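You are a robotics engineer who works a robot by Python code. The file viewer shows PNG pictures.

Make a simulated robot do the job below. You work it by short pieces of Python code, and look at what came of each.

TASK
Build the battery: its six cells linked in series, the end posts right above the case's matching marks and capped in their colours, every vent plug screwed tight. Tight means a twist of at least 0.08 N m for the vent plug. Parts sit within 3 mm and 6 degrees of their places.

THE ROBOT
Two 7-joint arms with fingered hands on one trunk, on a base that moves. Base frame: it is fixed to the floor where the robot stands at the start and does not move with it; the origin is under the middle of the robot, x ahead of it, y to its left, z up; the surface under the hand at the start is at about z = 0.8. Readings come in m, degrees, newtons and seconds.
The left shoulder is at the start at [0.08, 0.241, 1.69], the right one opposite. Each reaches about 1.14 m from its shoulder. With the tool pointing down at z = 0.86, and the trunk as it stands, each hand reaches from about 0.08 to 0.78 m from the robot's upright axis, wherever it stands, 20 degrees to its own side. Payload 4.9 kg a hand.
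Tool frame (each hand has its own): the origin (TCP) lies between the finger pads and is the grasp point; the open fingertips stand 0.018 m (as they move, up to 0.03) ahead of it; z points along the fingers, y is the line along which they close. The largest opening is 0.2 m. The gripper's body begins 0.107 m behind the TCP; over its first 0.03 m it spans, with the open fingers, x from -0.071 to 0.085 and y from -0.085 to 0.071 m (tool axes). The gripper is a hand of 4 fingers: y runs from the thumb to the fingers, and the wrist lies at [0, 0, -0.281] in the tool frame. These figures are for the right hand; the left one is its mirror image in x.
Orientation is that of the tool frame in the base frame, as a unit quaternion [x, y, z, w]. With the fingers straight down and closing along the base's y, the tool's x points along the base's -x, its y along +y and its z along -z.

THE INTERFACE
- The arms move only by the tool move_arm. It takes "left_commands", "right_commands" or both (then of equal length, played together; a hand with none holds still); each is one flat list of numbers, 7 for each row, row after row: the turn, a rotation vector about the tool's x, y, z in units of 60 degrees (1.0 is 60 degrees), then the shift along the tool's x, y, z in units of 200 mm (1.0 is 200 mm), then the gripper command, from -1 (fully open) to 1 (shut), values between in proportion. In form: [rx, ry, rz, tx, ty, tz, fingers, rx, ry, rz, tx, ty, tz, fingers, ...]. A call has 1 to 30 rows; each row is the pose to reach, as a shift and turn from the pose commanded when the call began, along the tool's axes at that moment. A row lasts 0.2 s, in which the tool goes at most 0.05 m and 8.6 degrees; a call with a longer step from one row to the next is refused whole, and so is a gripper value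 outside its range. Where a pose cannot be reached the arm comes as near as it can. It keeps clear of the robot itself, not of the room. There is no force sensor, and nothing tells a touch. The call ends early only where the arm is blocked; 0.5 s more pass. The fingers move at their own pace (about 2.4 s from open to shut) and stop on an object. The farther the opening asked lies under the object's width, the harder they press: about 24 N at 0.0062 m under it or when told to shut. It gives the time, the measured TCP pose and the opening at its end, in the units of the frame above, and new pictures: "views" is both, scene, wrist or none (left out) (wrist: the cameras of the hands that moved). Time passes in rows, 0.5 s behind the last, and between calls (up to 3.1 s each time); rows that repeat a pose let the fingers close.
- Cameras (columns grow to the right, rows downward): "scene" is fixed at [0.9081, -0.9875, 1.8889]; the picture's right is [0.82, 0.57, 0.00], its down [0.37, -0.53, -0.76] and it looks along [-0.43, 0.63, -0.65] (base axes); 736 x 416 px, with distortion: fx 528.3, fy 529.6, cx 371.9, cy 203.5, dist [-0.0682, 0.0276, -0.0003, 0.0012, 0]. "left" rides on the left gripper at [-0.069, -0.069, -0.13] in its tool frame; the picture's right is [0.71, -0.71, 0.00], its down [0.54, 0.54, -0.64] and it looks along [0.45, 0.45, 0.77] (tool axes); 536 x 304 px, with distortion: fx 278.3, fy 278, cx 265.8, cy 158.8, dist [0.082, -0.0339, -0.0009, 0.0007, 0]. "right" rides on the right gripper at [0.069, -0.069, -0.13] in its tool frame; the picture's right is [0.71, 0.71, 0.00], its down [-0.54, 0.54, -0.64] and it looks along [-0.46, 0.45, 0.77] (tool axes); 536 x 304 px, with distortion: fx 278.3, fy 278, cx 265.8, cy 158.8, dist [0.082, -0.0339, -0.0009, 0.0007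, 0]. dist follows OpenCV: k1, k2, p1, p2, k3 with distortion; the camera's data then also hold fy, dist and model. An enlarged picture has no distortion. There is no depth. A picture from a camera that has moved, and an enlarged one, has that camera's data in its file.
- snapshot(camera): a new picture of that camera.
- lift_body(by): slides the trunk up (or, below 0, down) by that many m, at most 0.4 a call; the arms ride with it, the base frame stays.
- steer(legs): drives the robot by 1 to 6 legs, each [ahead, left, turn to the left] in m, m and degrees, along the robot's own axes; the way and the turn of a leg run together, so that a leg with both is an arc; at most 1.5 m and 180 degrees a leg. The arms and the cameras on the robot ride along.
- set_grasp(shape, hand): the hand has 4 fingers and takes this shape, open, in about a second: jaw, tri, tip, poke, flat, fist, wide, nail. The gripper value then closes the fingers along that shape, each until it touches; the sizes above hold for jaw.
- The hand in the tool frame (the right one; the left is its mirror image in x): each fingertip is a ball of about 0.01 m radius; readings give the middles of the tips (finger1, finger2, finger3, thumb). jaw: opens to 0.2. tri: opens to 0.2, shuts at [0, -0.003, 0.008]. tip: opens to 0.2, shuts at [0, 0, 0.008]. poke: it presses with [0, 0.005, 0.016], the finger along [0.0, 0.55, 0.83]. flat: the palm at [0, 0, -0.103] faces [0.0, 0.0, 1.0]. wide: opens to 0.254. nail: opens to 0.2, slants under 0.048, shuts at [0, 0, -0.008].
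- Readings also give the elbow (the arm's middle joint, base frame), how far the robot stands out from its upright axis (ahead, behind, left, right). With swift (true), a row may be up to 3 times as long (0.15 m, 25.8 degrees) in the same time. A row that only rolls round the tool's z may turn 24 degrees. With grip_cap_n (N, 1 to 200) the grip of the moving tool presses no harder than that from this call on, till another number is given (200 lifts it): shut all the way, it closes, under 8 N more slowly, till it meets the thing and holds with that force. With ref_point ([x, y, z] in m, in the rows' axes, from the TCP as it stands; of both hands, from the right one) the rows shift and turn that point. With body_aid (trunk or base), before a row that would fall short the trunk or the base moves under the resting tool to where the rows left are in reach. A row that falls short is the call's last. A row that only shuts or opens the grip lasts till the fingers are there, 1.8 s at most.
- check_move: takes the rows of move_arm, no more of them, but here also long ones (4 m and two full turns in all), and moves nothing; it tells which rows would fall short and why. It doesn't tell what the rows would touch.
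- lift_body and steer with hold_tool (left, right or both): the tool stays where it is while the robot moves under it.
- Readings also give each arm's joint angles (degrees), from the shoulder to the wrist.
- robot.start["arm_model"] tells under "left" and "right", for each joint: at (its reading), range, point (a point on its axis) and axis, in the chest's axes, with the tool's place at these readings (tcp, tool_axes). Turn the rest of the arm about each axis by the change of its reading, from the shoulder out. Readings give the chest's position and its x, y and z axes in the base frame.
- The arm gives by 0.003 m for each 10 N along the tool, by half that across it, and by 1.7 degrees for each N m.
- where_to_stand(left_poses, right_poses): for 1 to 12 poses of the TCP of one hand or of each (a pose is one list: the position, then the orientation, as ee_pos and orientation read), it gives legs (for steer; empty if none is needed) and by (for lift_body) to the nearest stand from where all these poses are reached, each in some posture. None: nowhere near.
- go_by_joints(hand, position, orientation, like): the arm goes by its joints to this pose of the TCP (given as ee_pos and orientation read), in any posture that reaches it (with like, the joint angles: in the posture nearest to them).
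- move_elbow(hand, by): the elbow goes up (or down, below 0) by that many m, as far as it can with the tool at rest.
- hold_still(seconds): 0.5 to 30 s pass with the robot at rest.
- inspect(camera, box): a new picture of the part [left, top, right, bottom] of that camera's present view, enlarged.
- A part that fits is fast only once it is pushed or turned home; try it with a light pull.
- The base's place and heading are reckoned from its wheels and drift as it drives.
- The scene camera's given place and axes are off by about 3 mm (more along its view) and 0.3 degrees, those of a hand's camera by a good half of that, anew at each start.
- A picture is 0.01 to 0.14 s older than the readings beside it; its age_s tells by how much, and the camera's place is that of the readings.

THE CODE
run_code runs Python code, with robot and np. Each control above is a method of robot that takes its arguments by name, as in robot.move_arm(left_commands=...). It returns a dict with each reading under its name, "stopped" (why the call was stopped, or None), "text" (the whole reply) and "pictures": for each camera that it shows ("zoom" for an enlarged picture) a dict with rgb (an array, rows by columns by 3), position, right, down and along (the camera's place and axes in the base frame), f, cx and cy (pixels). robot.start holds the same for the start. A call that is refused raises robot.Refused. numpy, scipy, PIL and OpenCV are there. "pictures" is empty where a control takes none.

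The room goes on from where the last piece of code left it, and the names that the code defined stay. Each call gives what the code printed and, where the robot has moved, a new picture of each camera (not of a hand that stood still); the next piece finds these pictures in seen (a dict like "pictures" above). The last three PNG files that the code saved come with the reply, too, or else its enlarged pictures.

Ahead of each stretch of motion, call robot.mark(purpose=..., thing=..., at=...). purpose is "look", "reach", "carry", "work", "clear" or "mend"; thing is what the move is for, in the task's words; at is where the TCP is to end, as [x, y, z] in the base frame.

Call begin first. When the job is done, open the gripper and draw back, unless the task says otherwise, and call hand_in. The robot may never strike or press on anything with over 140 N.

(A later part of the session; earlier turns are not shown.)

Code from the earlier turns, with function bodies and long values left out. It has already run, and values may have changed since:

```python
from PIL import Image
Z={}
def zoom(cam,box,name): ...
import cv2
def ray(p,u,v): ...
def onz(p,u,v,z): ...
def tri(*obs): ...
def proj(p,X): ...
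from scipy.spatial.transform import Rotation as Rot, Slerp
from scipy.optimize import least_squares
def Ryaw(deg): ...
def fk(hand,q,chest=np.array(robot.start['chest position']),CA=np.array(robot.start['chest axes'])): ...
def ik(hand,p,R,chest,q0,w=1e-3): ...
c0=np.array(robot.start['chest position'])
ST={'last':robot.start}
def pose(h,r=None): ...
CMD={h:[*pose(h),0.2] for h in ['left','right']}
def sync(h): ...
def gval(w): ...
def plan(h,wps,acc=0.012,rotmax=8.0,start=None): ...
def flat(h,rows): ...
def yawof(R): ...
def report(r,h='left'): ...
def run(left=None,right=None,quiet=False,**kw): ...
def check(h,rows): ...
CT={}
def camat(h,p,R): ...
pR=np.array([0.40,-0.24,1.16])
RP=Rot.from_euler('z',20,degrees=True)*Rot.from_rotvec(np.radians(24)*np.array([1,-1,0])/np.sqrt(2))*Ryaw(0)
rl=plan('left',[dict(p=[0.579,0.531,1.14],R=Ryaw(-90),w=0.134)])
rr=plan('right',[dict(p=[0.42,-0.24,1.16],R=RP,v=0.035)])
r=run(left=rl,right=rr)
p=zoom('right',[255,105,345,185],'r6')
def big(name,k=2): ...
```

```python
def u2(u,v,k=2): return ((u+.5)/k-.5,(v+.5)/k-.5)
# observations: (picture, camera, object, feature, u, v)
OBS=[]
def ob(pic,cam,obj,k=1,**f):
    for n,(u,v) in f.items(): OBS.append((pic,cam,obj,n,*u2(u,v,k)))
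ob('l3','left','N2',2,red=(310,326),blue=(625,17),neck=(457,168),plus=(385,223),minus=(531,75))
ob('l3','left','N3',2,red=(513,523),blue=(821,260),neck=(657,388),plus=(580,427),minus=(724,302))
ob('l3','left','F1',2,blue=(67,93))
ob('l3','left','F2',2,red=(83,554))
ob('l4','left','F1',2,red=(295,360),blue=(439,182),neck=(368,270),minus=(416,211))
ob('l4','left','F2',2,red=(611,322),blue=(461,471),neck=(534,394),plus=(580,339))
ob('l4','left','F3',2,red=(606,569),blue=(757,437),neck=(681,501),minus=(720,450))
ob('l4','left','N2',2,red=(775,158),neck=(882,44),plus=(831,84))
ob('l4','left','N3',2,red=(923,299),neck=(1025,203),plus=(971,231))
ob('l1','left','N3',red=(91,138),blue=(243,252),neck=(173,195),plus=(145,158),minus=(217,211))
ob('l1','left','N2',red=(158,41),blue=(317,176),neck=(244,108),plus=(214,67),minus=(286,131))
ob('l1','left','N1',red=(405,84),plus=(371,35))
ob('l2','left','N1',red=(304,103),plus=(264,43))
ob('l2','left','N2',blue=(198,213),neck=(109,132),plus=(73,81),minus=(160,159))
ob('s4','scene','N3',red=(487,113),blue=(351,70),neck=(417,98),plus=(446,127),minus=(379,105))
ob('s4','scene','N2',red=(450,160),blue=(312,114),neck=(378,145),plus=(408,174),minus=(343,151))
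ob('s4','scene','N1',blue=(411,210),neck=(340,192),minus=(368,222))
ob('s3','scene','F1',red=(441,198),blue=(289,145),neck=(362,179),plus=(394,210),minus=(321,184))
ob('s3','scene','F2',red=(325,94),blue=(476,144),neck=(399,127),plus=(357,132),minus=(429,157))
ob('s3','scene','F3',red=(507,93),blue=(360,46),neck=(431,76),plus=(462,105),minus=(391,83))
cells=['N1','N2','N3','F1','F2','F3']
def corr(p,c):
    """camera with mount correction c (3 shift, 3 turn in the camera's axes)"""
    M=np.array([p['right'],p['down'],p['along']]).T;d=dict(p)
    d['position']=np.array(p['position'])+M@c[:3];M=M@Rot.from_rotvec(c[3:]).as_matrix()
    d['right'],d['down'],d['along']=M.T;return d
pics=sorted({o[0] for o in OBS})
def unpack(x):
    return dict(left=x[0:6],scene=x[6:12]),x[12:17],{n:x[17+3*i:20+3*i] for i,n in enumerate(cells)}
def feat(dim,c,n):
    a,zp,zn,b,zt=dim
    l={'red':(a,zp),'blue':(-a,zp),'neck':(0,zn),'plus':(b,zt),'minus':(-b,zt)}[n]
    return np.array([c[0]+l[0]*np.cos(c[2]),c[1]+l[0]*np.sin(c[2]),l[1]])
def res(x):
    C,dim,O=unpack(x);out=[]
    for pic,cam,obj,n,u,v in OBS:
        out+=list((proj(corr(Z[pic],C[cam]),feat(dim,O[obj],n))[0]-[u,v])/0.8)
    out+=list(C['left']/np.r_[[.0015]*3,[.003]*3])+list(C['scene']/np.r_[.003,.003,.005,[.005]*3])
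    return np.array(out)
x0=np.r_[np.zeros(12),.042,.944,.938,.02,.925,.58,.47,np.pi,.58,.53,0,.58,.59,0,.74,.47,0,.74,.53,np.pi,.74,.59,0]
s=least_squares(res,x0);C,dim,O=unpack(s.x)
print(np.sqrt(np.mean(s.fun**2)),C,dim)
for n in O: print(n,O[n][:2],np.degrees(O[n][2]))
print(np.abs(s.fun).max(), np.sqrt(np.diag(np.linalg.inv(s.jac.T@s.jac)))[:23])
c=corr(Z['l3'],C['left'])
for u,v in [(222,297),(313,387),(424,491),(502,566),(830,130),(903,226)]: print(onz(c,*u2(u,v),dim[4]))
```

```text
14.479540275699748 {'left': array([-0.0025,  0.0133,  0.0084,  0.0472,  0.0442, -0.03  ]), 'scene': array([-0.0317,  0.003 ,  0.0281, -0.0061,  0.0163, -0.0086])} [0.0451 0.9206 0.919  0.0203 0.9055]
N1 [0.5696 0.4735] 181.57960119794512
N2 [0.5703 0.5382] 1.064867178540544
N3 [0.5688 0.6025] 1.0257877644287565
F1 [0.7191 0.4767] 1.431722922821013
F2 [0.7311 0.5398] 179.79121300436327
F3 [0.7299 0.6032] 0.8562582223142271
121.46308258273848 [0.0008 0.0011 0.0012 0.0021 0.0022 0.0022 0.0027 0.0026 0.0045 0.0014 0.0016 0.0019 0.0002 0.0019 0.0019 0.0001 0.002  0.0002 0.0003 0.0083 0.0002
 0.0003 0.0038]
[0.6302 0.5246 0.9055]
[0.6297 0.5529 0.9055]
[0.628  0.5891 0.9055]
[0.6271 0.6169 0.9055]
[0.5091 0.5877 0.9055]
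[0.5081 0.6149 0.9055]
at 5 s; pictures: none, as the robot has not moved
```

```python
OBS=[(o[0],o[1],'N1',*o[3:]) if (o[0]=='l3' and o[2]=='F1') else o for o in OBS]
s=least_squares(res,x0);C,dim,O=unpack(s.x)
print(np.sqrt(np.mean(s.fun**2)),C,dim)
for n in O: print(n,O[n][:2],np.degrees(O[n][2]))
print(np.abs(s.fun).max(), np.sqrt(np.diag(np.linalg.inv(s.jac.T@s.jac)))[:23])
c=corr(Z['l3'],C['left'])
for u,v in [(222,297),(313,387),(424,491),(502,566),(830,130),(903,226)]: print(onz(c,*u2(u,v),dim[4]))
cs=corr(Z['s1'],C['scene'])
for u,v in [(195,200),(383,277),(504,108),(329,43)]: print(onz(cs,u,v,.905))
```

```text
0.8615765747596397 {'left': array([ 0.0003,  0.0019,  0.0013, -0.0049,  0.0014,  0.0024]), 'scene': array([ 0.0005,  0.0013, -0.    ,  0.0021, -0.0015,  0.0005])} [0.0421 0.943  0.9382 0.0204 0.926 ]
N1 [0.5745 0.4717] 178.72861306519297
N2 [0.576  0.5336] -1.5380822021150489
N3 [0.5773 0.5956] -1.4522683851139802
F1 [0.7343 0.4676] -1.3572624351051619
F2 [0.7359 0.5296] 178.39816263336658
F3 [0.737  0.5917] -0.7446674393890722
2.877476615818395 [0.0007 0.0011 0.0012 0.0021 0.0022 0.0021 0.0027 0.0025 0.0046 0.0014 0.0015 0.0018 0.0002 0.0019 0.0019 0.0001 0.0019 0.0002 0.0002 0.0051 0.0002
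 0.0003 0.0038]
[0.6324 0.5187 0.926 ]
[0.6336 0.5459 0.926 ]
[0.6342 0.581  0.926 ]
[0.635  0.6081 0.926 ]
[0.5199 0.5839 0.926 ]
[0.5203 0.6101 0.926 ]
[0.5483 0.1794 0.905 ]
[0.6725 0.1766 0.905 ]
[0.6771 0.3818 0.905 ]
[0.5546 0.3852 0.905 ]
at 5 s; pictures: none, as the robot has not moved
```

```python
robot.mark(purpose='reach',thing='cell',at=[0.576,0.5336,0.925])
r=run(left=plan('left',[dict(p=[0.576,0.5336,0.965],R=Ryaw(-91.5),w=0.134,v=0.04)]))
print(r['left_fingertips'],r['chest position'])
zoom('left',[120,20,420,200],'l5');big('l5')
zoom('scene',[500,80,620,200],'s5')
```

```text
t 6.9 left [0.5751 0.5332 0.9659] yaw -91.62 err mm [-0.9 -0.4  0.9] deg [-0.16 -0.16 -0.12] w 0.1337 q [49.4, 16.3, -24.7, 77.5, 7.0, -92.1, -26.9] stopped None
[[-0.1448, 0.0005, -0.0119], [0.0001, 0.0761, 0.0082], [0.1425, 0.0001, -0.0111], [0.0006, -0.0772, 0.0079]] [0.0044, 0.0003, 1.6906]
at 7 s; pictures: scene, left, l5.png, s5.png
```

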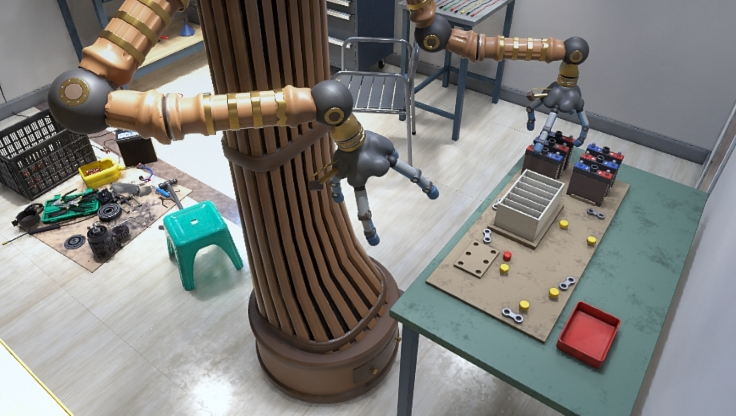

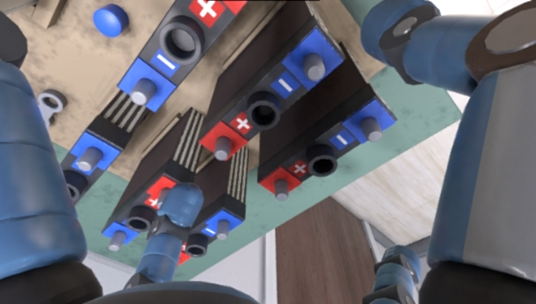

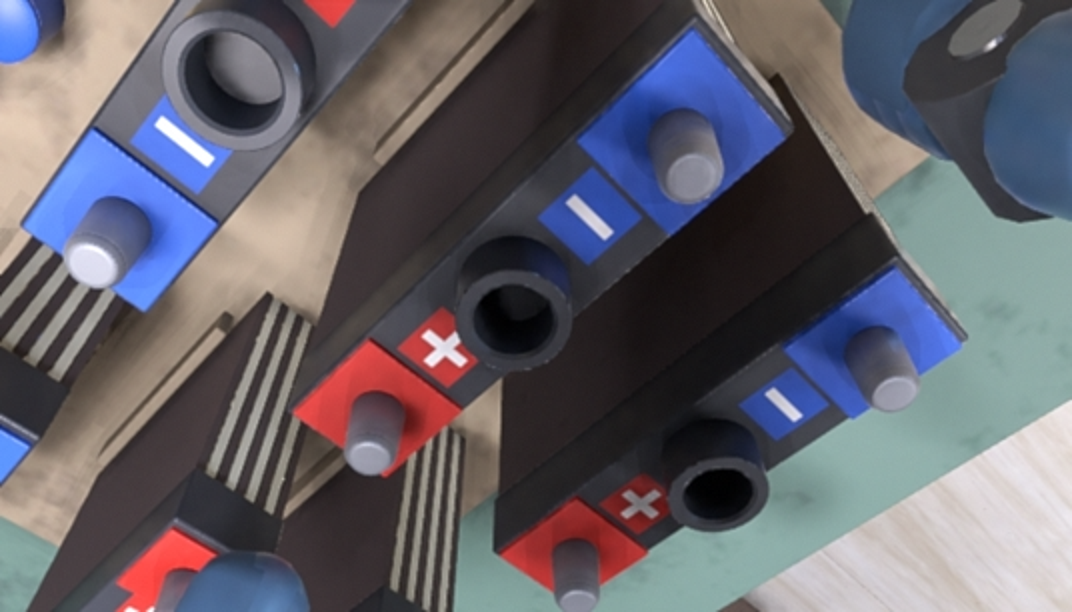

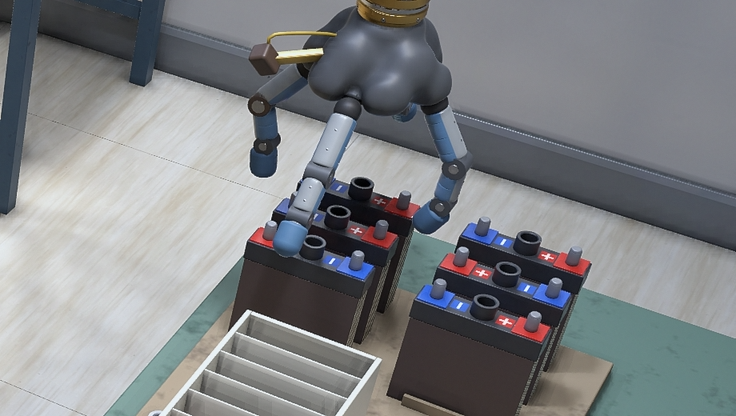

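```python
ob('l5','left','N1',2,blue=(92,262),neck=(231,80),minus=(184,142))
ob('l5','left','N2',2,red=(370,454),blue=(692,177),neck=(516,319),plus=(444,347),minus=(590,217))
ob('l5','left','N3',2,blue=(895,393),neck=(718,494),plus=(640,503),minus=(785,404))
s=least_squares(res,s.x);C,dim,O=unpack(s.x)
print(np.sqrt(np.mean(s.fun**2)),C,dim)
for n in O: print(n,O[n][:2],np.degrees(O[n][2]))
print(np.abs(s.fun).max(), np.sqrt(np.diag(np.linalg.inv(s.jac.T@s.jac)))[:23])
c=corr(Z['l5'],C['left'])
for u,v in [(291,412),(793,128),(697,18),(968,337),(496,552)]: print(onz(c,*u2(u,v),dim[4]))
print('blue cap',onz(corr(seen['left'],C['left']),108,23,.833))
def draw(name,pts,cam='left',k=2,col=(0,255,0),src=None,out=None):
    p=corr(Z[name],C[cam]) if cam in C else Z[name]
    im=cv2.resize(np.ascontiguousarray(Z[name]['rgb']),None,fx=k,fy=k,interpolation=cv2.INTER_CUBIC) if src is None else src
    for L in pts:
        uv=(proj(p,np.array(L))+.5)*k-.5
        cv2.polylines(im,[np.round(uv*16).astype(np.int32)],False,col,1,cv2.LINE_AA,4)
    Image.fromarray(im).save((out or name)+'.png');return im
def circ(c,r,ax=(0,0,1),n=48):
    ax=np.array(ax,float);ax/=np.linalg.norm(ax);a=np.cross(ax,[.3,.5,.1]);a/=np.linalg.norm(a);b=np.cross(ax,a);t=np.linspace(0,2*np.pi,n)
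    return np.array(c)+r*(np.outer(np.cos(t),a)+np.outer(np.sin(t),b))
def tips(h='left',r=None):
    r=r or ST['last'];p,R=pose(h,r);return p+R.apply(np.array(r[h+'_fingertips']))
T=tips();print(T)
zoom('left',[130,160,230,260],'f2');zoom('left',[340,0,470,90],'f4');zoom('scene',[520,110,600,160],'s6')
for n,i in (('f2',1),('f4',3)): draw(n,[circ(T[i],.01,T[i]-Z[n]['position'])])
draw('s6',[circ(t,.01,t-Z['s6']['position']) for t in T],'scene');
```

```text
0.90858444515771 {'left': array([ 0.0023,  0.0031,  0.002 , -0.0011, -0.0035, -0.0008]), 'scene': array([ 0.0021,  0.0006,  0.0036,  0.0023, -0.0016, -0.0002])} [0.042  0.9443 0.9397 0.0204 0.9274]
N1 [0.5745 0.4712] 178.6913624301028
N2 [0.5758 0.5332] -1.485560710552893
N3 [0.577  0.5949] -1.4235443531583727
F1 [0.7336 0.4674] -1.37574312610857
F2 [0.7352 0.5293] 178.38321885481355
F3 [0.7362 0.5911] -0.6836645338304775
3.6269164997344205 [0.0003 0.001  0.0011 0.001  0.0016 0.0018 0.0026 0.0024 0.0035 0.0014 0.0015 0.0018 0.0001 0.0015 0.0015 0.0001 0.0015 0.0001 0.0001 0.0042 0.0002
 0.0002 0.0034]
[0.6323 0.519  0.9274]
[0.519  0.5474 0.9274]
[0.5189 0.5211 0.9274]
[0.5202 0.6085 0.9274]
[0.6331 0.5806 0.9274]
blue cap [0.6506 0.4188 0.833 ]
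[[0.5715 0.3885 0.9782]
 [0.6512 0.5311 0.9579]
 [0.5792 0.6757 0.9766]
 [0.498  0.536  0.9578]]
at 7 s; pictures: f2.png, f4.png, s6.png
```

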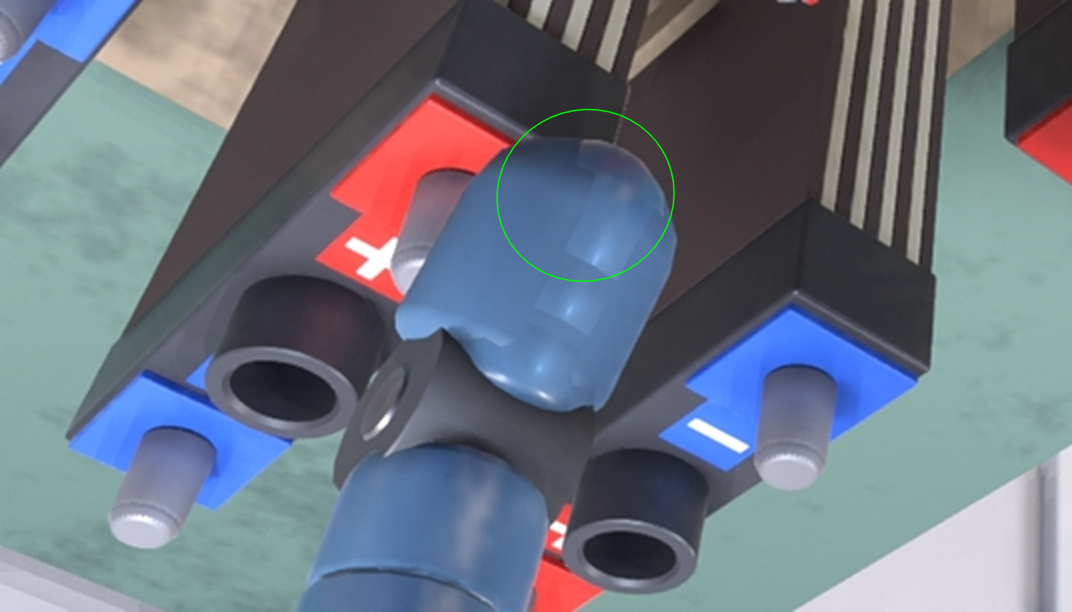

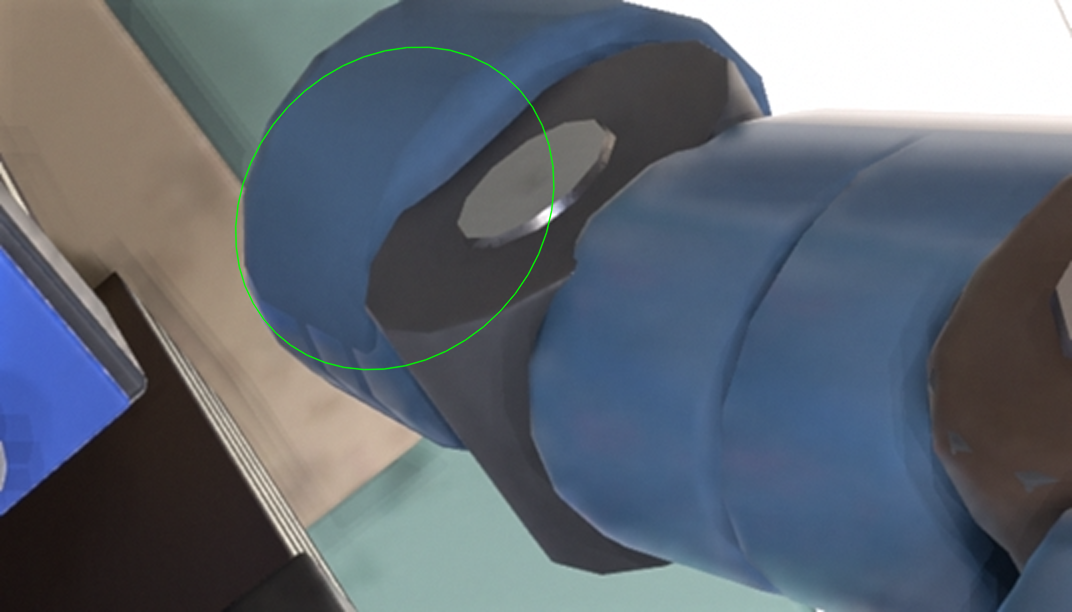

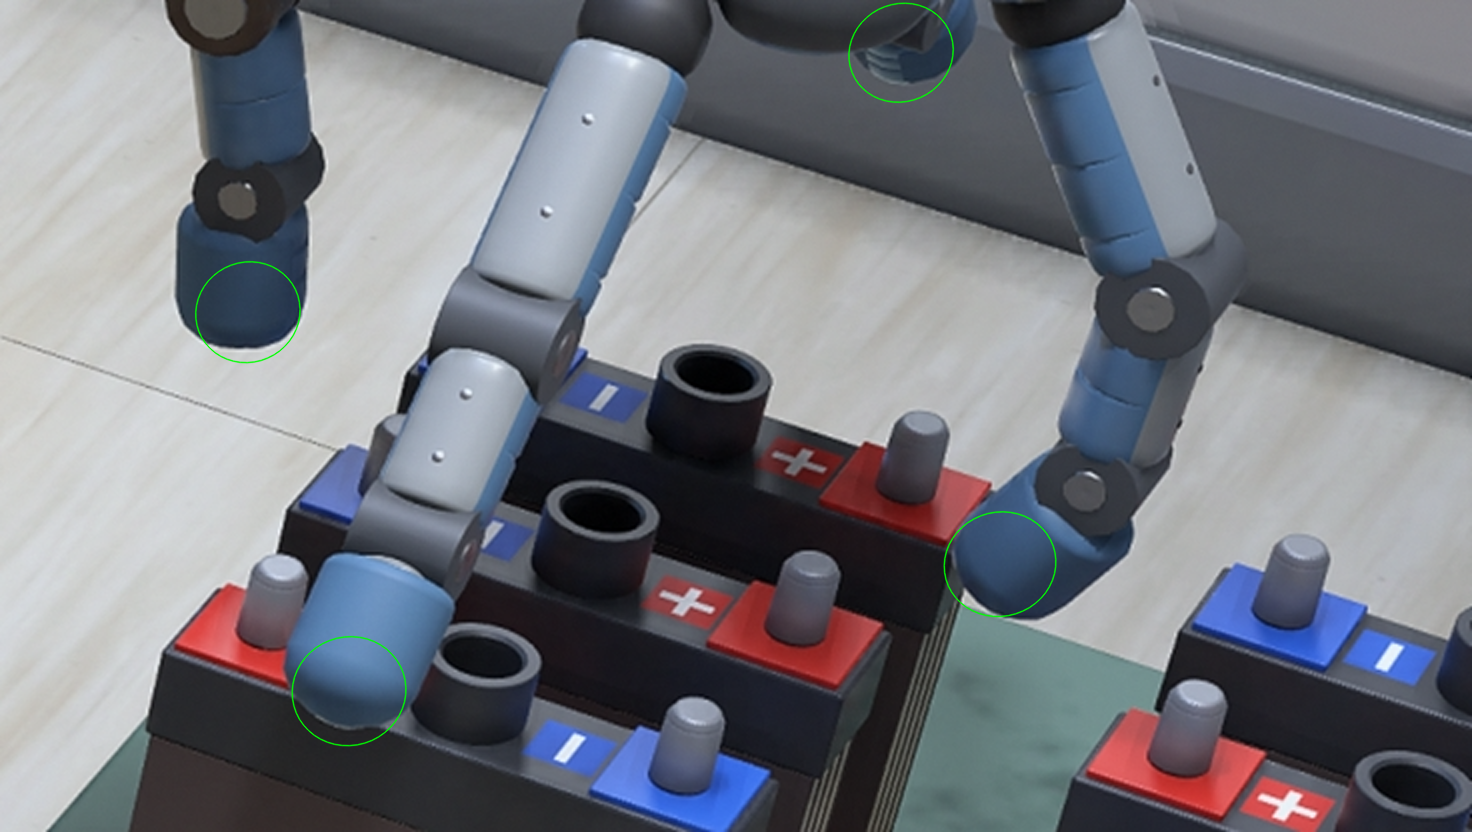

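```python
cs=corr(Z['s6'],C['scene'])
def onplane(p,u,v,p0,n):
    o,d=ray(p,u,v);return o+d*((p0-o)@n)/(d@n)
p,R=pose('left')
for nm,(u,v) in dict(tip_in=(955,560),tip_bot=(1025,618),corner=(1130,555),knuckle_out=(1172,462),mid_out=(1205,360),kn2=(1247,265),inner=(1035,458),inner2=(1062,410)).items():
    X=onplane(cs,*u2(u,v),p,R.apply([1,0,0]));print(nm,R.inv().apply(X-p))
for nm,(u,v) in dict(tip_in=(300,320),tip_bot=(245,346),out=(177,290),corner=(180,210)).items():
    X=onplane(cs,*u2(u,v),p,R.apply([1,0,0]));print(nm,R.inv().apply(X-p))
```

```text
tip_in [0.     0.068  0.0103]
tip_bot [-0.      0.0835  0.0176]
corner [-0.      0.0986 -0.0027]
knuckle_out [-0.      0.1009 -0.0244]
mid_out [-0.      0.1012 -0.047 ]
kn2 [-0.      0.1034 -0.0684]
inner [-0.      0.0768 -0.0162]
inner2 [-0.      0.0791 -0.0278]
tip_in [-0.     -0.0663  0.0054]
tip_bot [-0.    -0.076  0.015]
out [-0.     -0.0919  0.0078]
corner [-0.     -0.0948 -0.0098]
at 7 s; pictures: none, as the robot has not moved
```

```python
def hold(h,w,n=1): return [(CMD[h][0].copy(),CMD[h][1],w)]*n
rows=plan('left',[dict(p=[0.5763,0.5334,0.948],w=0.126,v=0.015),dict(p=[0.5763,0.5334,0.9255],v=0.012)])
rows+=[(rows[-1][0],rows[-1][1],0.10)]*2
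r=run(left=rows);print(r['left_fingertips'])
zoom('left',[120,20,420,240],'l6');big('l6')
zoom('scene',[510,110,610,180],'s7')
```

```text
t 9.3 left [0.5759 0.534  0.9266] yaw -91.62 err mm [-0.4  0.6  1.1] deg [-0.16  0.   -0.12] w 0.1082 q [50.2, 17.2, -26.9, 71.3, 7.8, -86.7, -26.4] stopped None
[[-0.1273, -0.0003, 0.0009], [0.0004, 0.0647, 0.0077], [0.1275, -0.0002, -0.0002], [0.0004, -0.0632, 0.0086]]
at 9 s; pictures: scene, left, l6.png, s7.png
```

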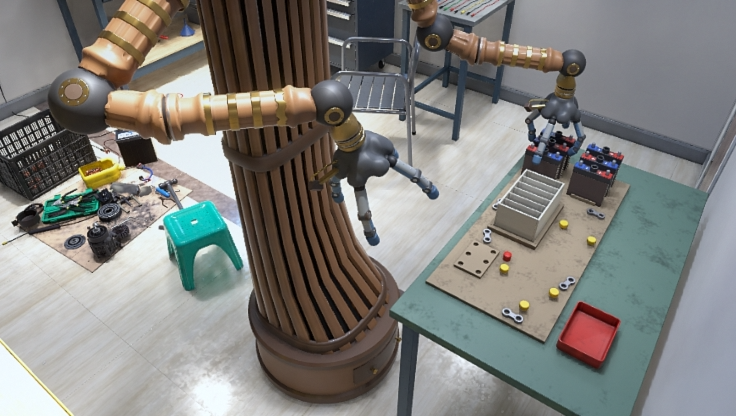

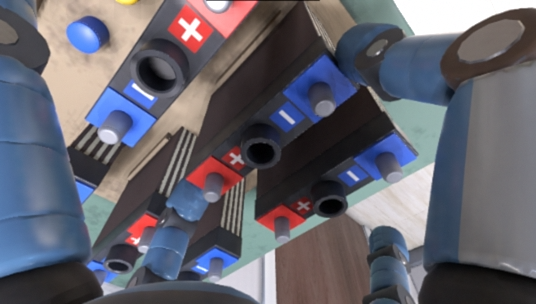

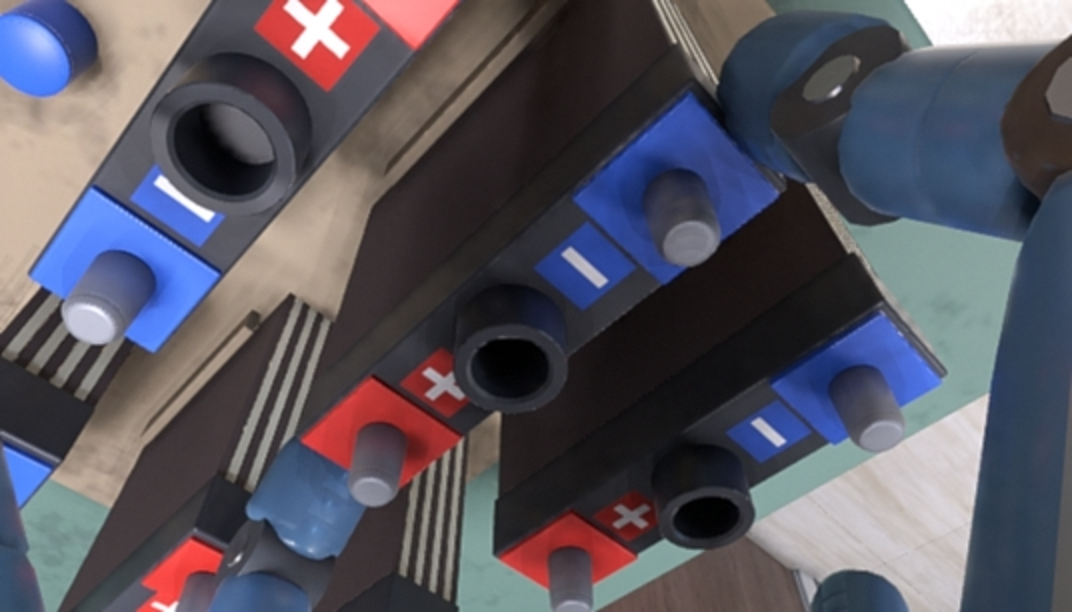

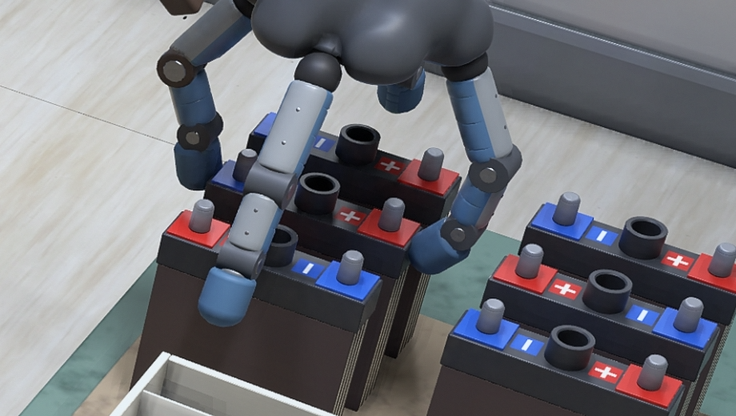

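```python
ob('l6','left','N1',2,blue=(90,321),neck=(223,147),plus=(317,26))
ob('l6','left','N3',2,blue=(882,434),neck=(707,514),plus=(631,516),minus=(768,431))
G1=(pose('left'),Z['l6'])
robot.mark(purpose='carry',thing='cell',at=[0.6115,0.231,0.93])
r=robot.set_grasp(shape='tip',hand='right');ST['last']=r
rows=plan('left',[dict(p=[0.5763,0.5334,0.95],v=0.015,b=0),dict(p=[0.5763,0.5334,1.068],v=0.035,b=0.015),dict(p=[0.6115,0.245,1.068],R=Ryaw(-91.4),v=0.04,b=0.025),dict(p=[0.6115,0.231,1.035],v=0.015)])
print(len(rows));check('left',rows)
rr=[(CMD['right'][0],CMD['right'][1],0.022)]*len(rows)
r=run(left=rows,right=rr);print(r['left_fingertips'],r['right_fingertips'])
zoom('left',[100,0,440,200],'l7');big('l7')
zoom('scene',[310,120,440,230],'s8')
zoom('scene',[480,130,590,240],'s9')
```

```text
16
every row is in reach
left fingertips at the last pose, as now bent (base frame): [[0.608, 0.111, 1.031], [0.676, 0.229, 1.028], [0.614, 0.346, 1.03], [0.548, 0.232, 1.028]]
t 14.5 left [0.6104 0.2293 1.037 ] yaw -91.62 err mm [-1.1 -1.7  2. ] deg [ 0.    0.   -0.22] w 0.1082 q [28.7, 11.4, -35.0, 94.9, 6.8, -103.9, 5.8] stopped None
t 14.5 right [ 0.4224 -0.2413  1.1606] yaw 22.62 err mm [ 2.4 -1.3  0.6] deg [0.07 0.03 0.04] w 0.0214 q [96.7, 62.5, -125.0, 134.7, 54.2, -65.0, -64.2] stopped None
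[[-0.1167, 0.0, 0.0063], [0.0004, 0.0647, 0.0077], [0.1151, -0.0005, 0.0061], [0.0004, -0.0632, 0.0086]] [[0.1463, -0.0007, -0.0129], [0.0, 0.0211, 0.0081], [-0.1433, -0.0002, -0.0105], [0.0002, -0.0208, 0.0079]]
at 15 s; pictures: scene, right, left, l7.png, s8.png, s9.png
```

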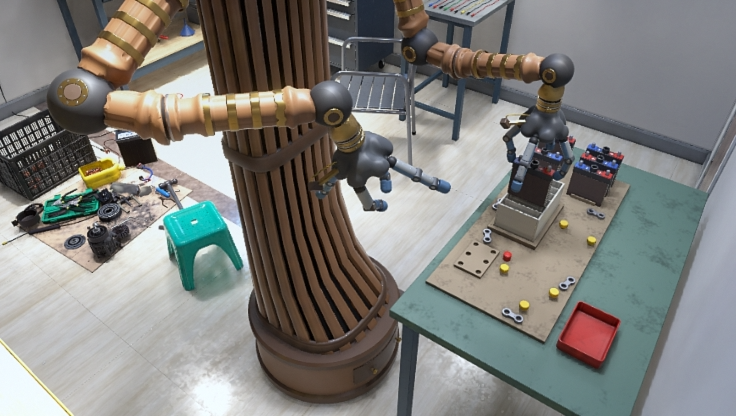

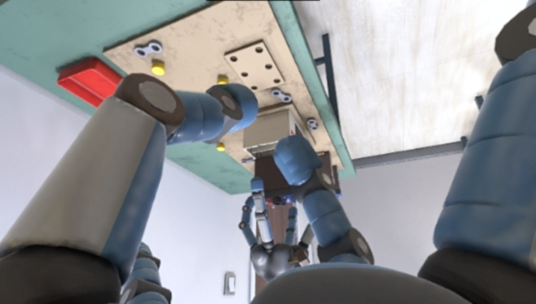

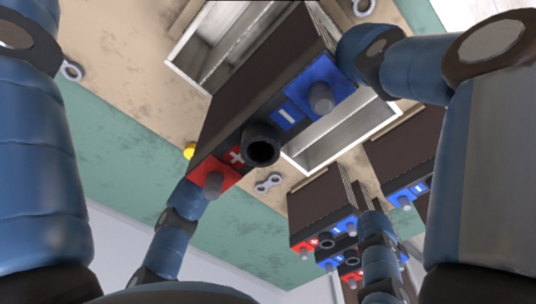

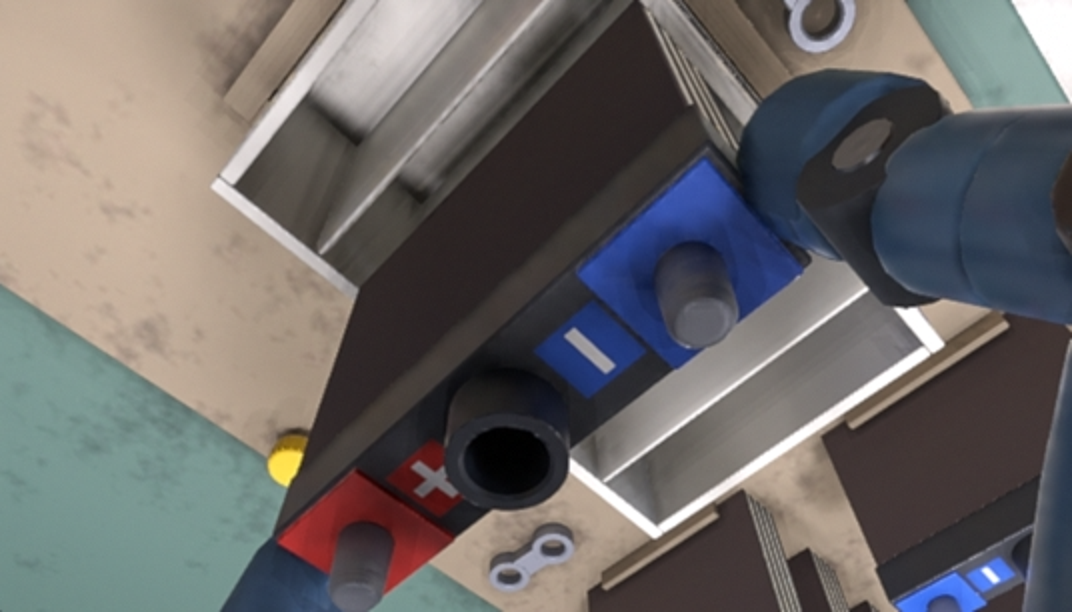

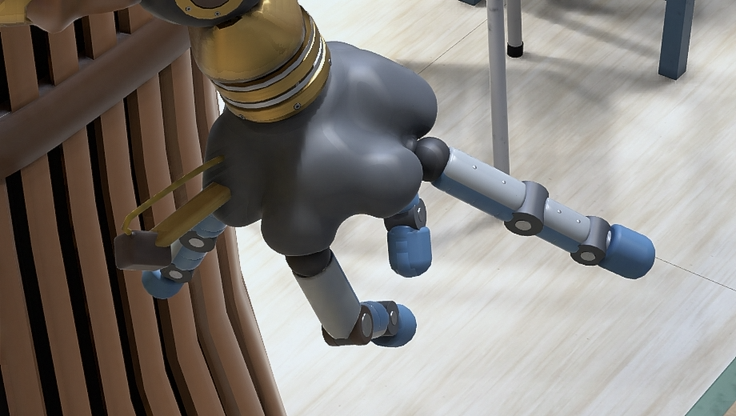

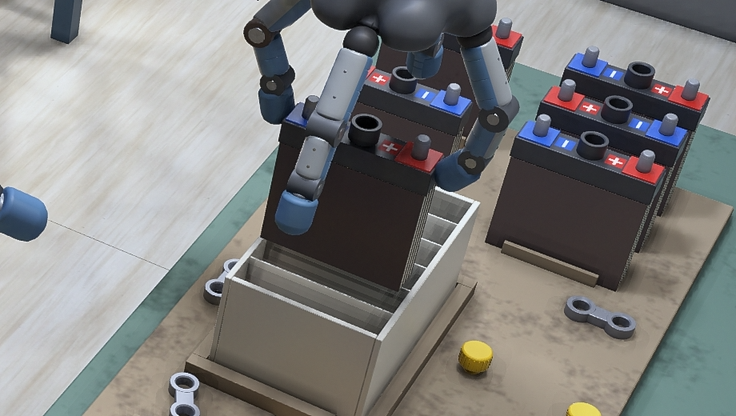

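```python
zoom('left',[150,20,250,110],'c1');big('c1')
zoom('left',[270,90,410,190],'c2');big('c2')
zoom('left',[260,0,370,70],'c3');big('c3')
```

```text
at 15 s; pictures: c1.png, c2.png, c3.png
```

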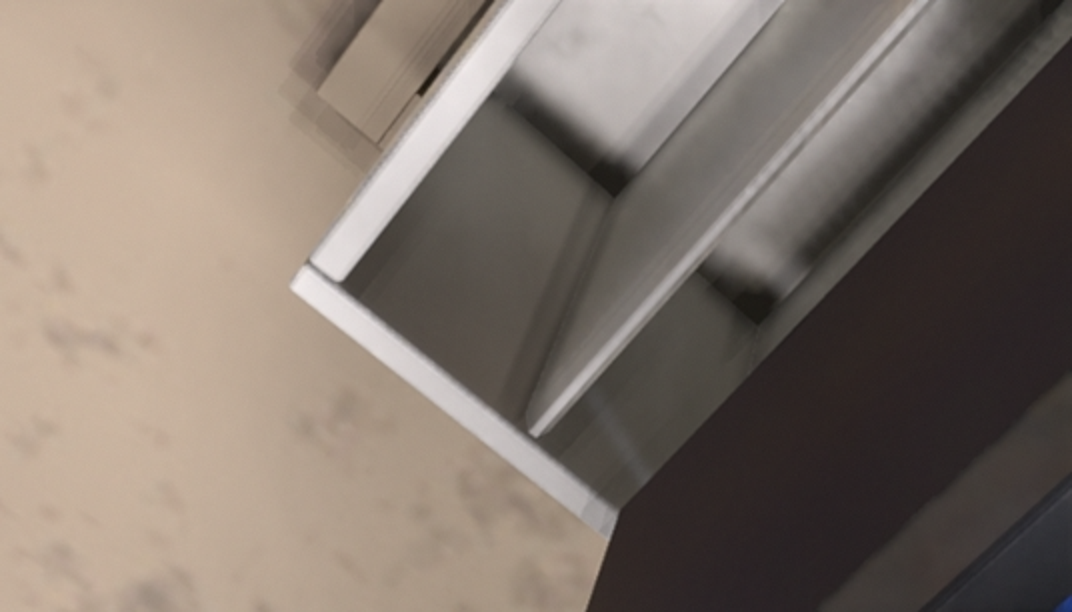

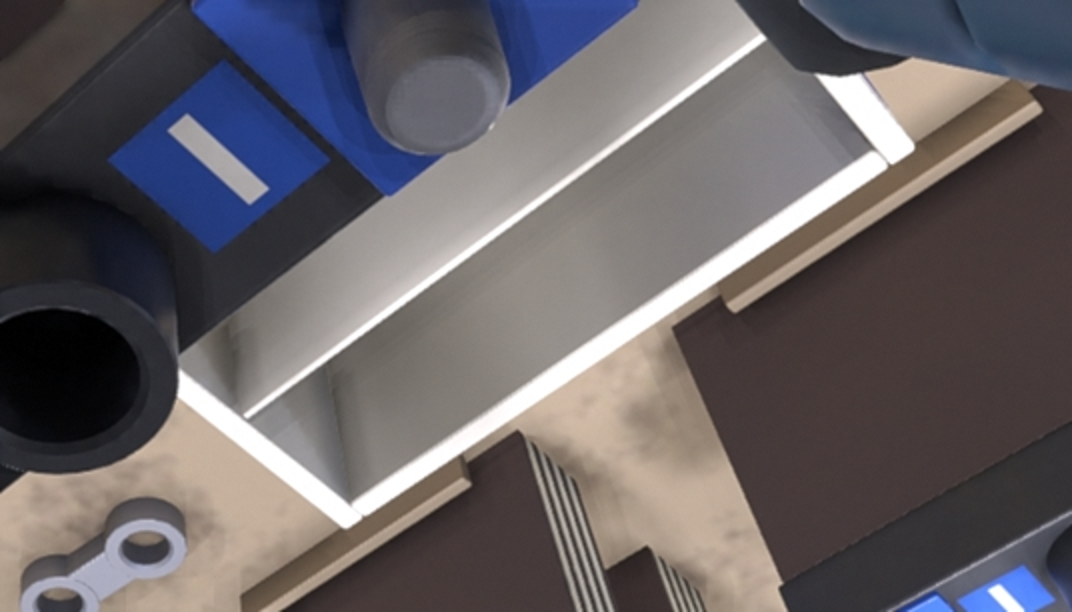

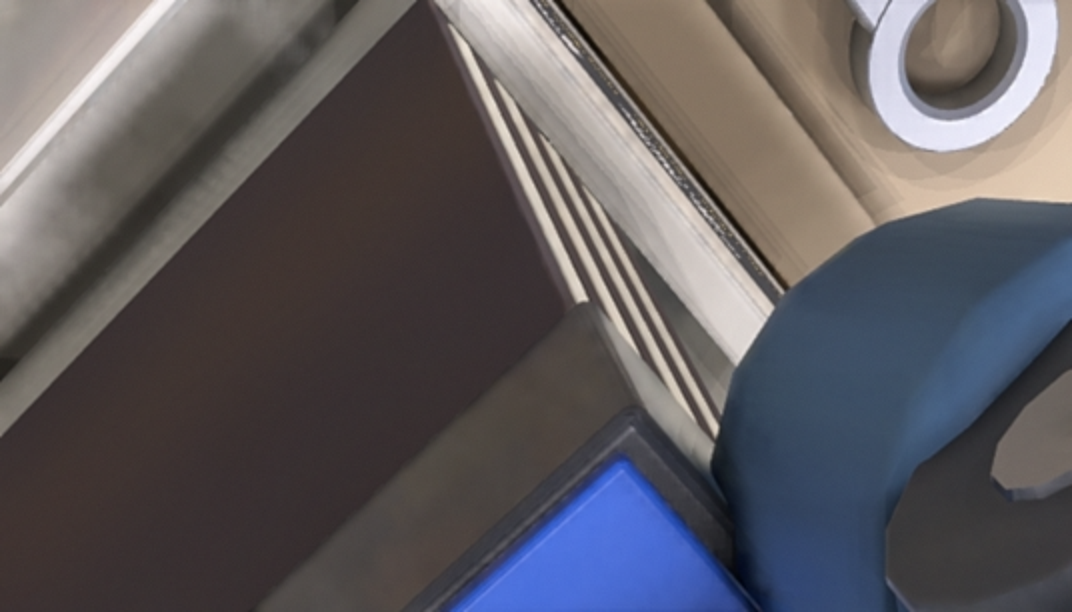

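```python
zoom('scene',[490,165,570,240],'s10');big('s10')
zoom('right',[100,50,400,260],'r7');big('r7')
```

```text
at 15 s; pictures: s10.png, r7.png
```

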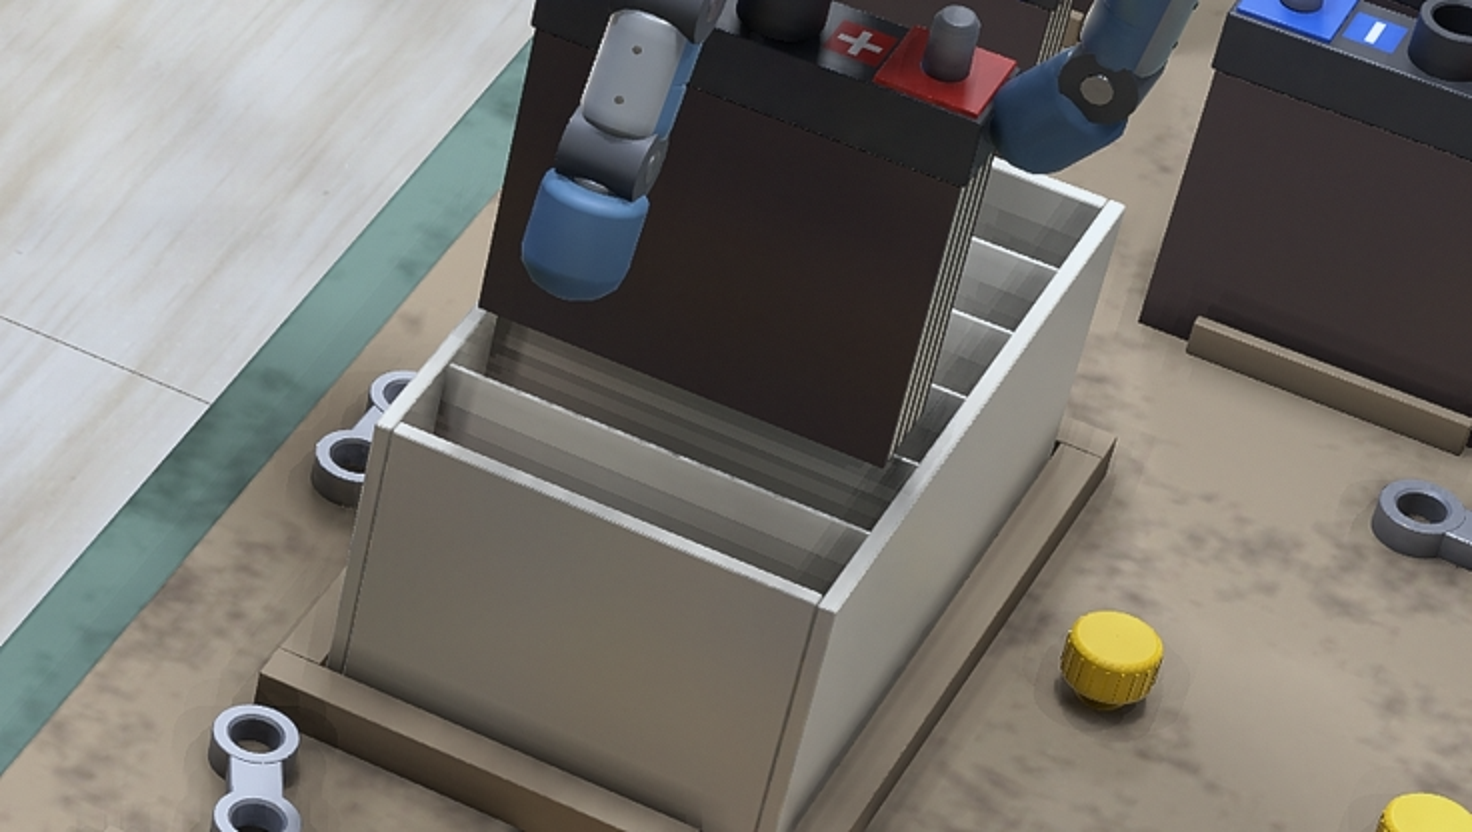

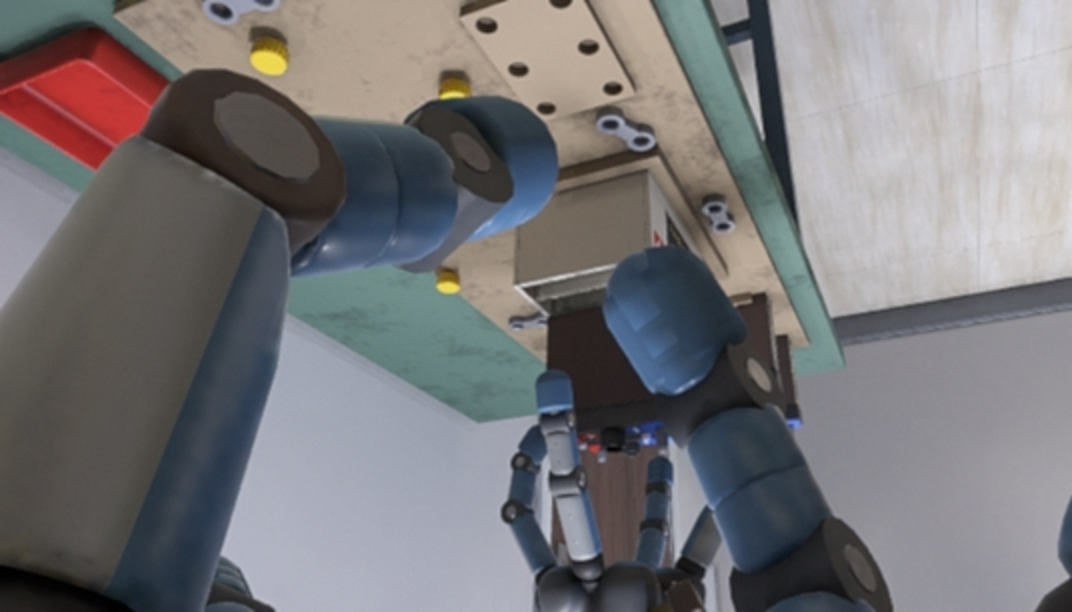

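```python
class BA:
    def __init__(s): s.P={};s.prior={};s.obs=[];s.extra=[]
    def par(s,n,v,sig=None,mu=None):
        s.P[n]=np.atleast_1d(np.array(v,float))
        if sig is not None: s.prior[n]=(np.array(s.P[n] if mu is None else mu,float).copy(),np.array(sig,float))
    def key(s,pic,cam):
        if cam=='scene': return None
        k='n_'+cam+str(np.round(pic['position'],4))
        if k not in s.P: s.par(k,np.zeros(6),[.0004]*3+[.0012]*3)
        return k
    def add(s,pic,cam,fn,u,v,k=1,sig=0.8,tag=''):
        p=Z[pic];s.obs.append((pic,cam,s.key(p,cam),fn,np.array(u2(u,v,k)),sig,tag))
    def cam(s,pic,cam,P=None):
        P=P or s.P;p=Z[pic] if isinstance(pic,str) else pic;k='n_'+cam+str(np.round(p['position'],4))
        return corr(p,P[cam]+(P[k] if k in P else 0))
    def solve(s,free=None,show=True):
        names=[n for n in s.P if free is None or n in free];sz=np.cumsum([0]+[len(s.P[n]) for n in names])
        def un(x):
            P=dict(s.P);P.update({n:x[sz[i]:sz[i+1]] for i,n in enumerate(names)});return P
        def f(x):
            P=un(x);cc={};out=[]
            for pic,cam,k,fn,uv,sig,tag in s.obs:
                if pic not in cc: cc[pic]=corr(Z[pic],P[cam]+(P[k] if k else 0))
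                out.append((proj(cc[pic],fn(P))[0]-uv)/sig)
            for n,(mu,sg) in s.prior.items(): out.append((P[n]-mu)/sg)
            for e in s.extra: out.append(np.atleast_1d(e(P)))
            return np.concatenate(out)
        r=least_squares(f,np.concatenate([s.P[n] for n in names]),loss='soft_l1',f_scale=2,x_scale='jac',max_nfev=40)
        s.P=un(r.x);sd=np.sqrt(np.diag(np.linalg.pinv(r.jac.T@r.jac)));s.sd={n:sd[sz[i]:sz[i+1]] for i,n in enumerate(names)}
        e=np.linalg.norm(r.fun[:2*len(s.obs)].reshape(-1,2),axis=1)
        if show:
            print('rms',np.sqrt(np.mean(e**2)),'bad',[(o[0],o[6],round(x,1)) for o,x in zip(s.obs,e) if x>3.5])
    def show(s,*ns):
        for n in ns: print(n,s.P[n],'+-',s.sd.get(n))
B=BA()
B.par('left',np.zeros(6),[.0017]*3+[.003]*3);B.par('right',np.zeros(6),[.0017]*3+[.003]*3);B.par('scene',np.zeros(6),[.003,.003,.005]+[.005]*3)
# cell: post half-spacing, post top, neck top, sign offset, (all heights from the cell's top), pack half length, half thickness, height
B.par('cdim',[.042,.017,.012,.0204,.055,.0125,.112],[.002,.003,.003,.002,.003,.002,.01]);B.par('ztop',[.927])
for n in cells: B.par(n,O[n])
def cloc(P,n):
    a,zp,zn,b,pa,pb,h=P['cdim']
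    if isinstance(n,tuple): return np.array([n[0]*pa,n[1]*pb,-h])
    return np.array({'red':(a,0,zp),'blue':(-a,0,zp),'neck':(0,0,zn),'plus':(b,0,0),'minus':(-b,0,0)}[n])
def rz(a,l): return np.array([l[0]*np.cos(a)-l[1]*np.sin(a),l[0]*np.sin(a)+l[1]*np.cos(a),l[2]])
def rack(obj,n): return lambda P: np.r_[P[obj][:2],P['ztop']]+rz(P[obj][2],cloc(P,n))
def free6(obj,n): return lambda P: P[obj][:3]+Rot.from_rotvec(P[obj][3:5].tolist()+[0]).apply(rz(P[obj][5],cloc(P,n)))
for pic,cam,obj,n,u,v in OBS: B.add(pic,cam,rack(obj,n),u,v,tag=obj+n)
B.par('case',[.613,.281,-.025,.905]);B.par('kdim',[.062,.103,.058,.099,.0333,.002,.085],[.005,.005,.005,.005,.002,.004,.01])
def case(kind,sx,k):
    def fn(P):
        a,b,ai,bi,pit,dp,dep=P['kdim'];c=P['case']
        l={'o':(sx*a,k*b,0),'i':(sx*ai,k*bi,0),'p':(sx*ai,k*pit,-dp),'f':(sx*ai,k*pit-.0008,-dep)}[kind]
        return np.array([c[0],c[1],c[3]])+rz(c[2],l)
    return fn
for pic,cam,k,L in [('c1','left',2,[('o',1,-1,289,288),('i',1,-1,341,284),('p',1,-2,533,434),('f',1,-2,617,197),('f',1,-1,760,324)]),
  ('c2','left',2,[('o',1,1,346,528),('o',-1,1,915,148),('i',1,1,352,504),('i',-1,1,874,151),('p',1,2,246,415)]),
  ('s10','scene',2,[('o',-1,-1,376,421),('o',1,-1,833,613),('o',1,1,1125,206),('p',-1,-2,451,365)]),
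  ('r6','right',2,[('o',-1,-1,1071-607,607-353),('o',1,-1,1071-964,607-273),('o',1,1,1071-730,607-59),('o',-1,1,1071-425,607-110)]),
  ('r1','right',1,[('o',-1,-1,285,90),('o',1,-1,165,176),('o',1,1,280,282),('o',-1,1,390,224)]),
  ('s1','scene',1,[('o',-1,-1,195,200),('o',1,-1,383,277),('o',1,1,504,108),('o',-1,1,329,43)])]:
    for kind,sx,kk,u,v in L: B.add(pic,cam,case(kind,sx,kk),u,v,k,sig=1.0,tag=f'case{kind}{sx}{kk}')
B.par('H1',[.611,.23,1.038,0,0,-.025])
for pic,cam,n,u,v in [('c1','left',(1,-1),620,511),('c3','left',(-1,-1),424,-3),('s10','scene',(-1,-1),479,306),('s10','scene',(1,-1),887,468),('s10','scene','red',956,15),('s10','scene','plus',860,42),
   ('l7','left','blue',700,321),('l7','left','neck',506,462),('l7','left','minus',589,350),('c2','left','blue',442,103),('c2','left','minus',218,159)]:
    B.add(pic,cam,free6('H1',n),u,v,2,sig=1.0,tag='H1'+str(n))
B.add('c2','left',rack('N1',(-1,1)),673,328,2);B.add('c2','left',rack('F1',(-1,-1)),519,432,2);B.add('s10','scene',rack('F1',(-1,-1)),1140,321,2)
B.add('s3','scene',rack('F1',(1,-1)),397,398);B.add('s3','scene',rack('F1',(-1,-1)),204,327)
B.add('l3','left',rack('N3',(1,-1)),433,312,2);B.add('l3','left',rack('N3',(-1,-1)),746,8,2);B.add('l3','left',rack('F2',(1,1)),155,271,2);B.add('l3','left',rack('F3',(-1,-1)),317,422,2)
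B.solve();B.show('left','right','scene','cdim','ztop','case','kdim','H1',*cells)
p,R=pose('left');print(p,'held centre in tool',R.inv().apply(B.P['H1'][:3]-p))
def slot(i): c=B.P['case'];return np.array([c[0],c[1],0])+rz(c[2],[0,(i-3.5)*B.P['kdim'][4],0])
print([slot(i)[:2] for i in range(1,7)],'bottom',(free6('H1',(1,1))(B.P)+free6('H1',(-1,-1))(B.P))/2)
```

```text
rms 1.2486003344215868 bad [('l3', 'N2blue', np.float64(3.8)), ('s1', 'caseo-11', np.float64(4.1))]
left [ 0.0009  0.002   0.0028 -0.0016  0.0014  0.0018] +- [0.0006 0.0011 0.0013 0.0015 0.0017 0.0016]
right [ 0.0002  0.0015  0.0006 -0.0031  0.0008  0.0012] +- [0.0012 0.0014 0.0014 0.0023 0.0019 0.0023]
scene [ 0.0022  0.0012  0.0033  0.0025 -0.0024  0.0009] +- [0.0021 0.0021 0.0034 0.0013 0.0013 0.0015]
cdim [0.0419 0.017  0.0123 0.0204 0.0557 0.0126 0.1112] +- [0.0001 0.0002 0.0002 0.0001 0.0002 0.0004 0.0005]
ztop [0.9261] +- [0.0017]
case [ 0.6144  0.2695 -0.022   0.9137] +- [0.0005 0.0006 0.0019 0.0017]
kdim [0.0622 0.1013 0.0574 0.0968 0.033  0.0016 0.0943] +- [0.0002 0.0003 0.0002 0.0003 0.0001 0.0004 0.001 ]
H1 [ 0.6111  0.2293  1.0339  0.0086 -0.0007 -0.0248] +- [0.0005 0.0007 0.0017 0.0032 0.002  0.0033]
N1 [0.5739 0.4709 3.1173] +- [0.0005 0.0005 0.0038]
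N2 [ 0.5752  0.5328 -0.0252] +- [0.0005 0.0005 0.0035]
N3 [ 0.5765  0.5946 -0.023 ] +- [0.0005 0.0006 0.0037]
F1 [ 0.7332  0.4671 -0.0193] +- [0.0006 0.0006 0.0054]
F2 [0.7347 0.5288 3.1147] +- [0.0006 0.0007 0.0063]
F3 [ 0.7357  0.5907 -0.0177] +- [0.0007 0.0007 0.0072]
[0.6104 0.2293 1.037 ] held centre in tool [0.     0.0007 0.0031]
[array([0.6125, 0.1869]), array([0.6133, 0.2199]), array([0.614, 0.253]), array([0.6147, 0.286 ]), array([0.6155, 0.319 ]), array([0.6162, 0.3521])] bottom [0.6112 0.2302 0.9227]
at 15 s; pictures: none, as the robot has not moved
```

```python
p,R=pose('left');tgt=p+np.array([0.0021,-0.0103,-0.0065]);print(tgt)
robot.mark(purpose='carry',thing='cell',at=[0.6125,0.219,0.933])
c=CMD['left'][0]+np.array([0.0017,-0.0095,-0.0065])
r=run(left=plan('left',[dict(p=c,R=Ryaw(-91.2),v=0.01)]));print(r['left_fingertips'],pose('left')[0]-tgt)
zoom('left',[100,0,440,200],'l8');big('l8')
zoom('scene',[490,165,570,240],'s11');big('s11')
```

```text
[0.6125 0.219  1.0305]
t 15.3 left [0.6124 0.2217 1.0297] yaw -91.13 err mm [-0.8  0.2  1.2] deg [0.08 0.24 0.07] w 0.1082 q [27.8, 11.7, -35.2, 93.6, 6.8, -103.1, 7.3] stopped None
[[-0.1167, 0.0, 0.0063], [0.0004, 0.0647, 0.0077], [0.1151, -0.0005, 0.0061], [0.0004, -0.0632, 0.0086]] [-0.0001  0.0027 -0.0008]
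at 15 s; pictures: scene, left, l8.png, s11.png
```

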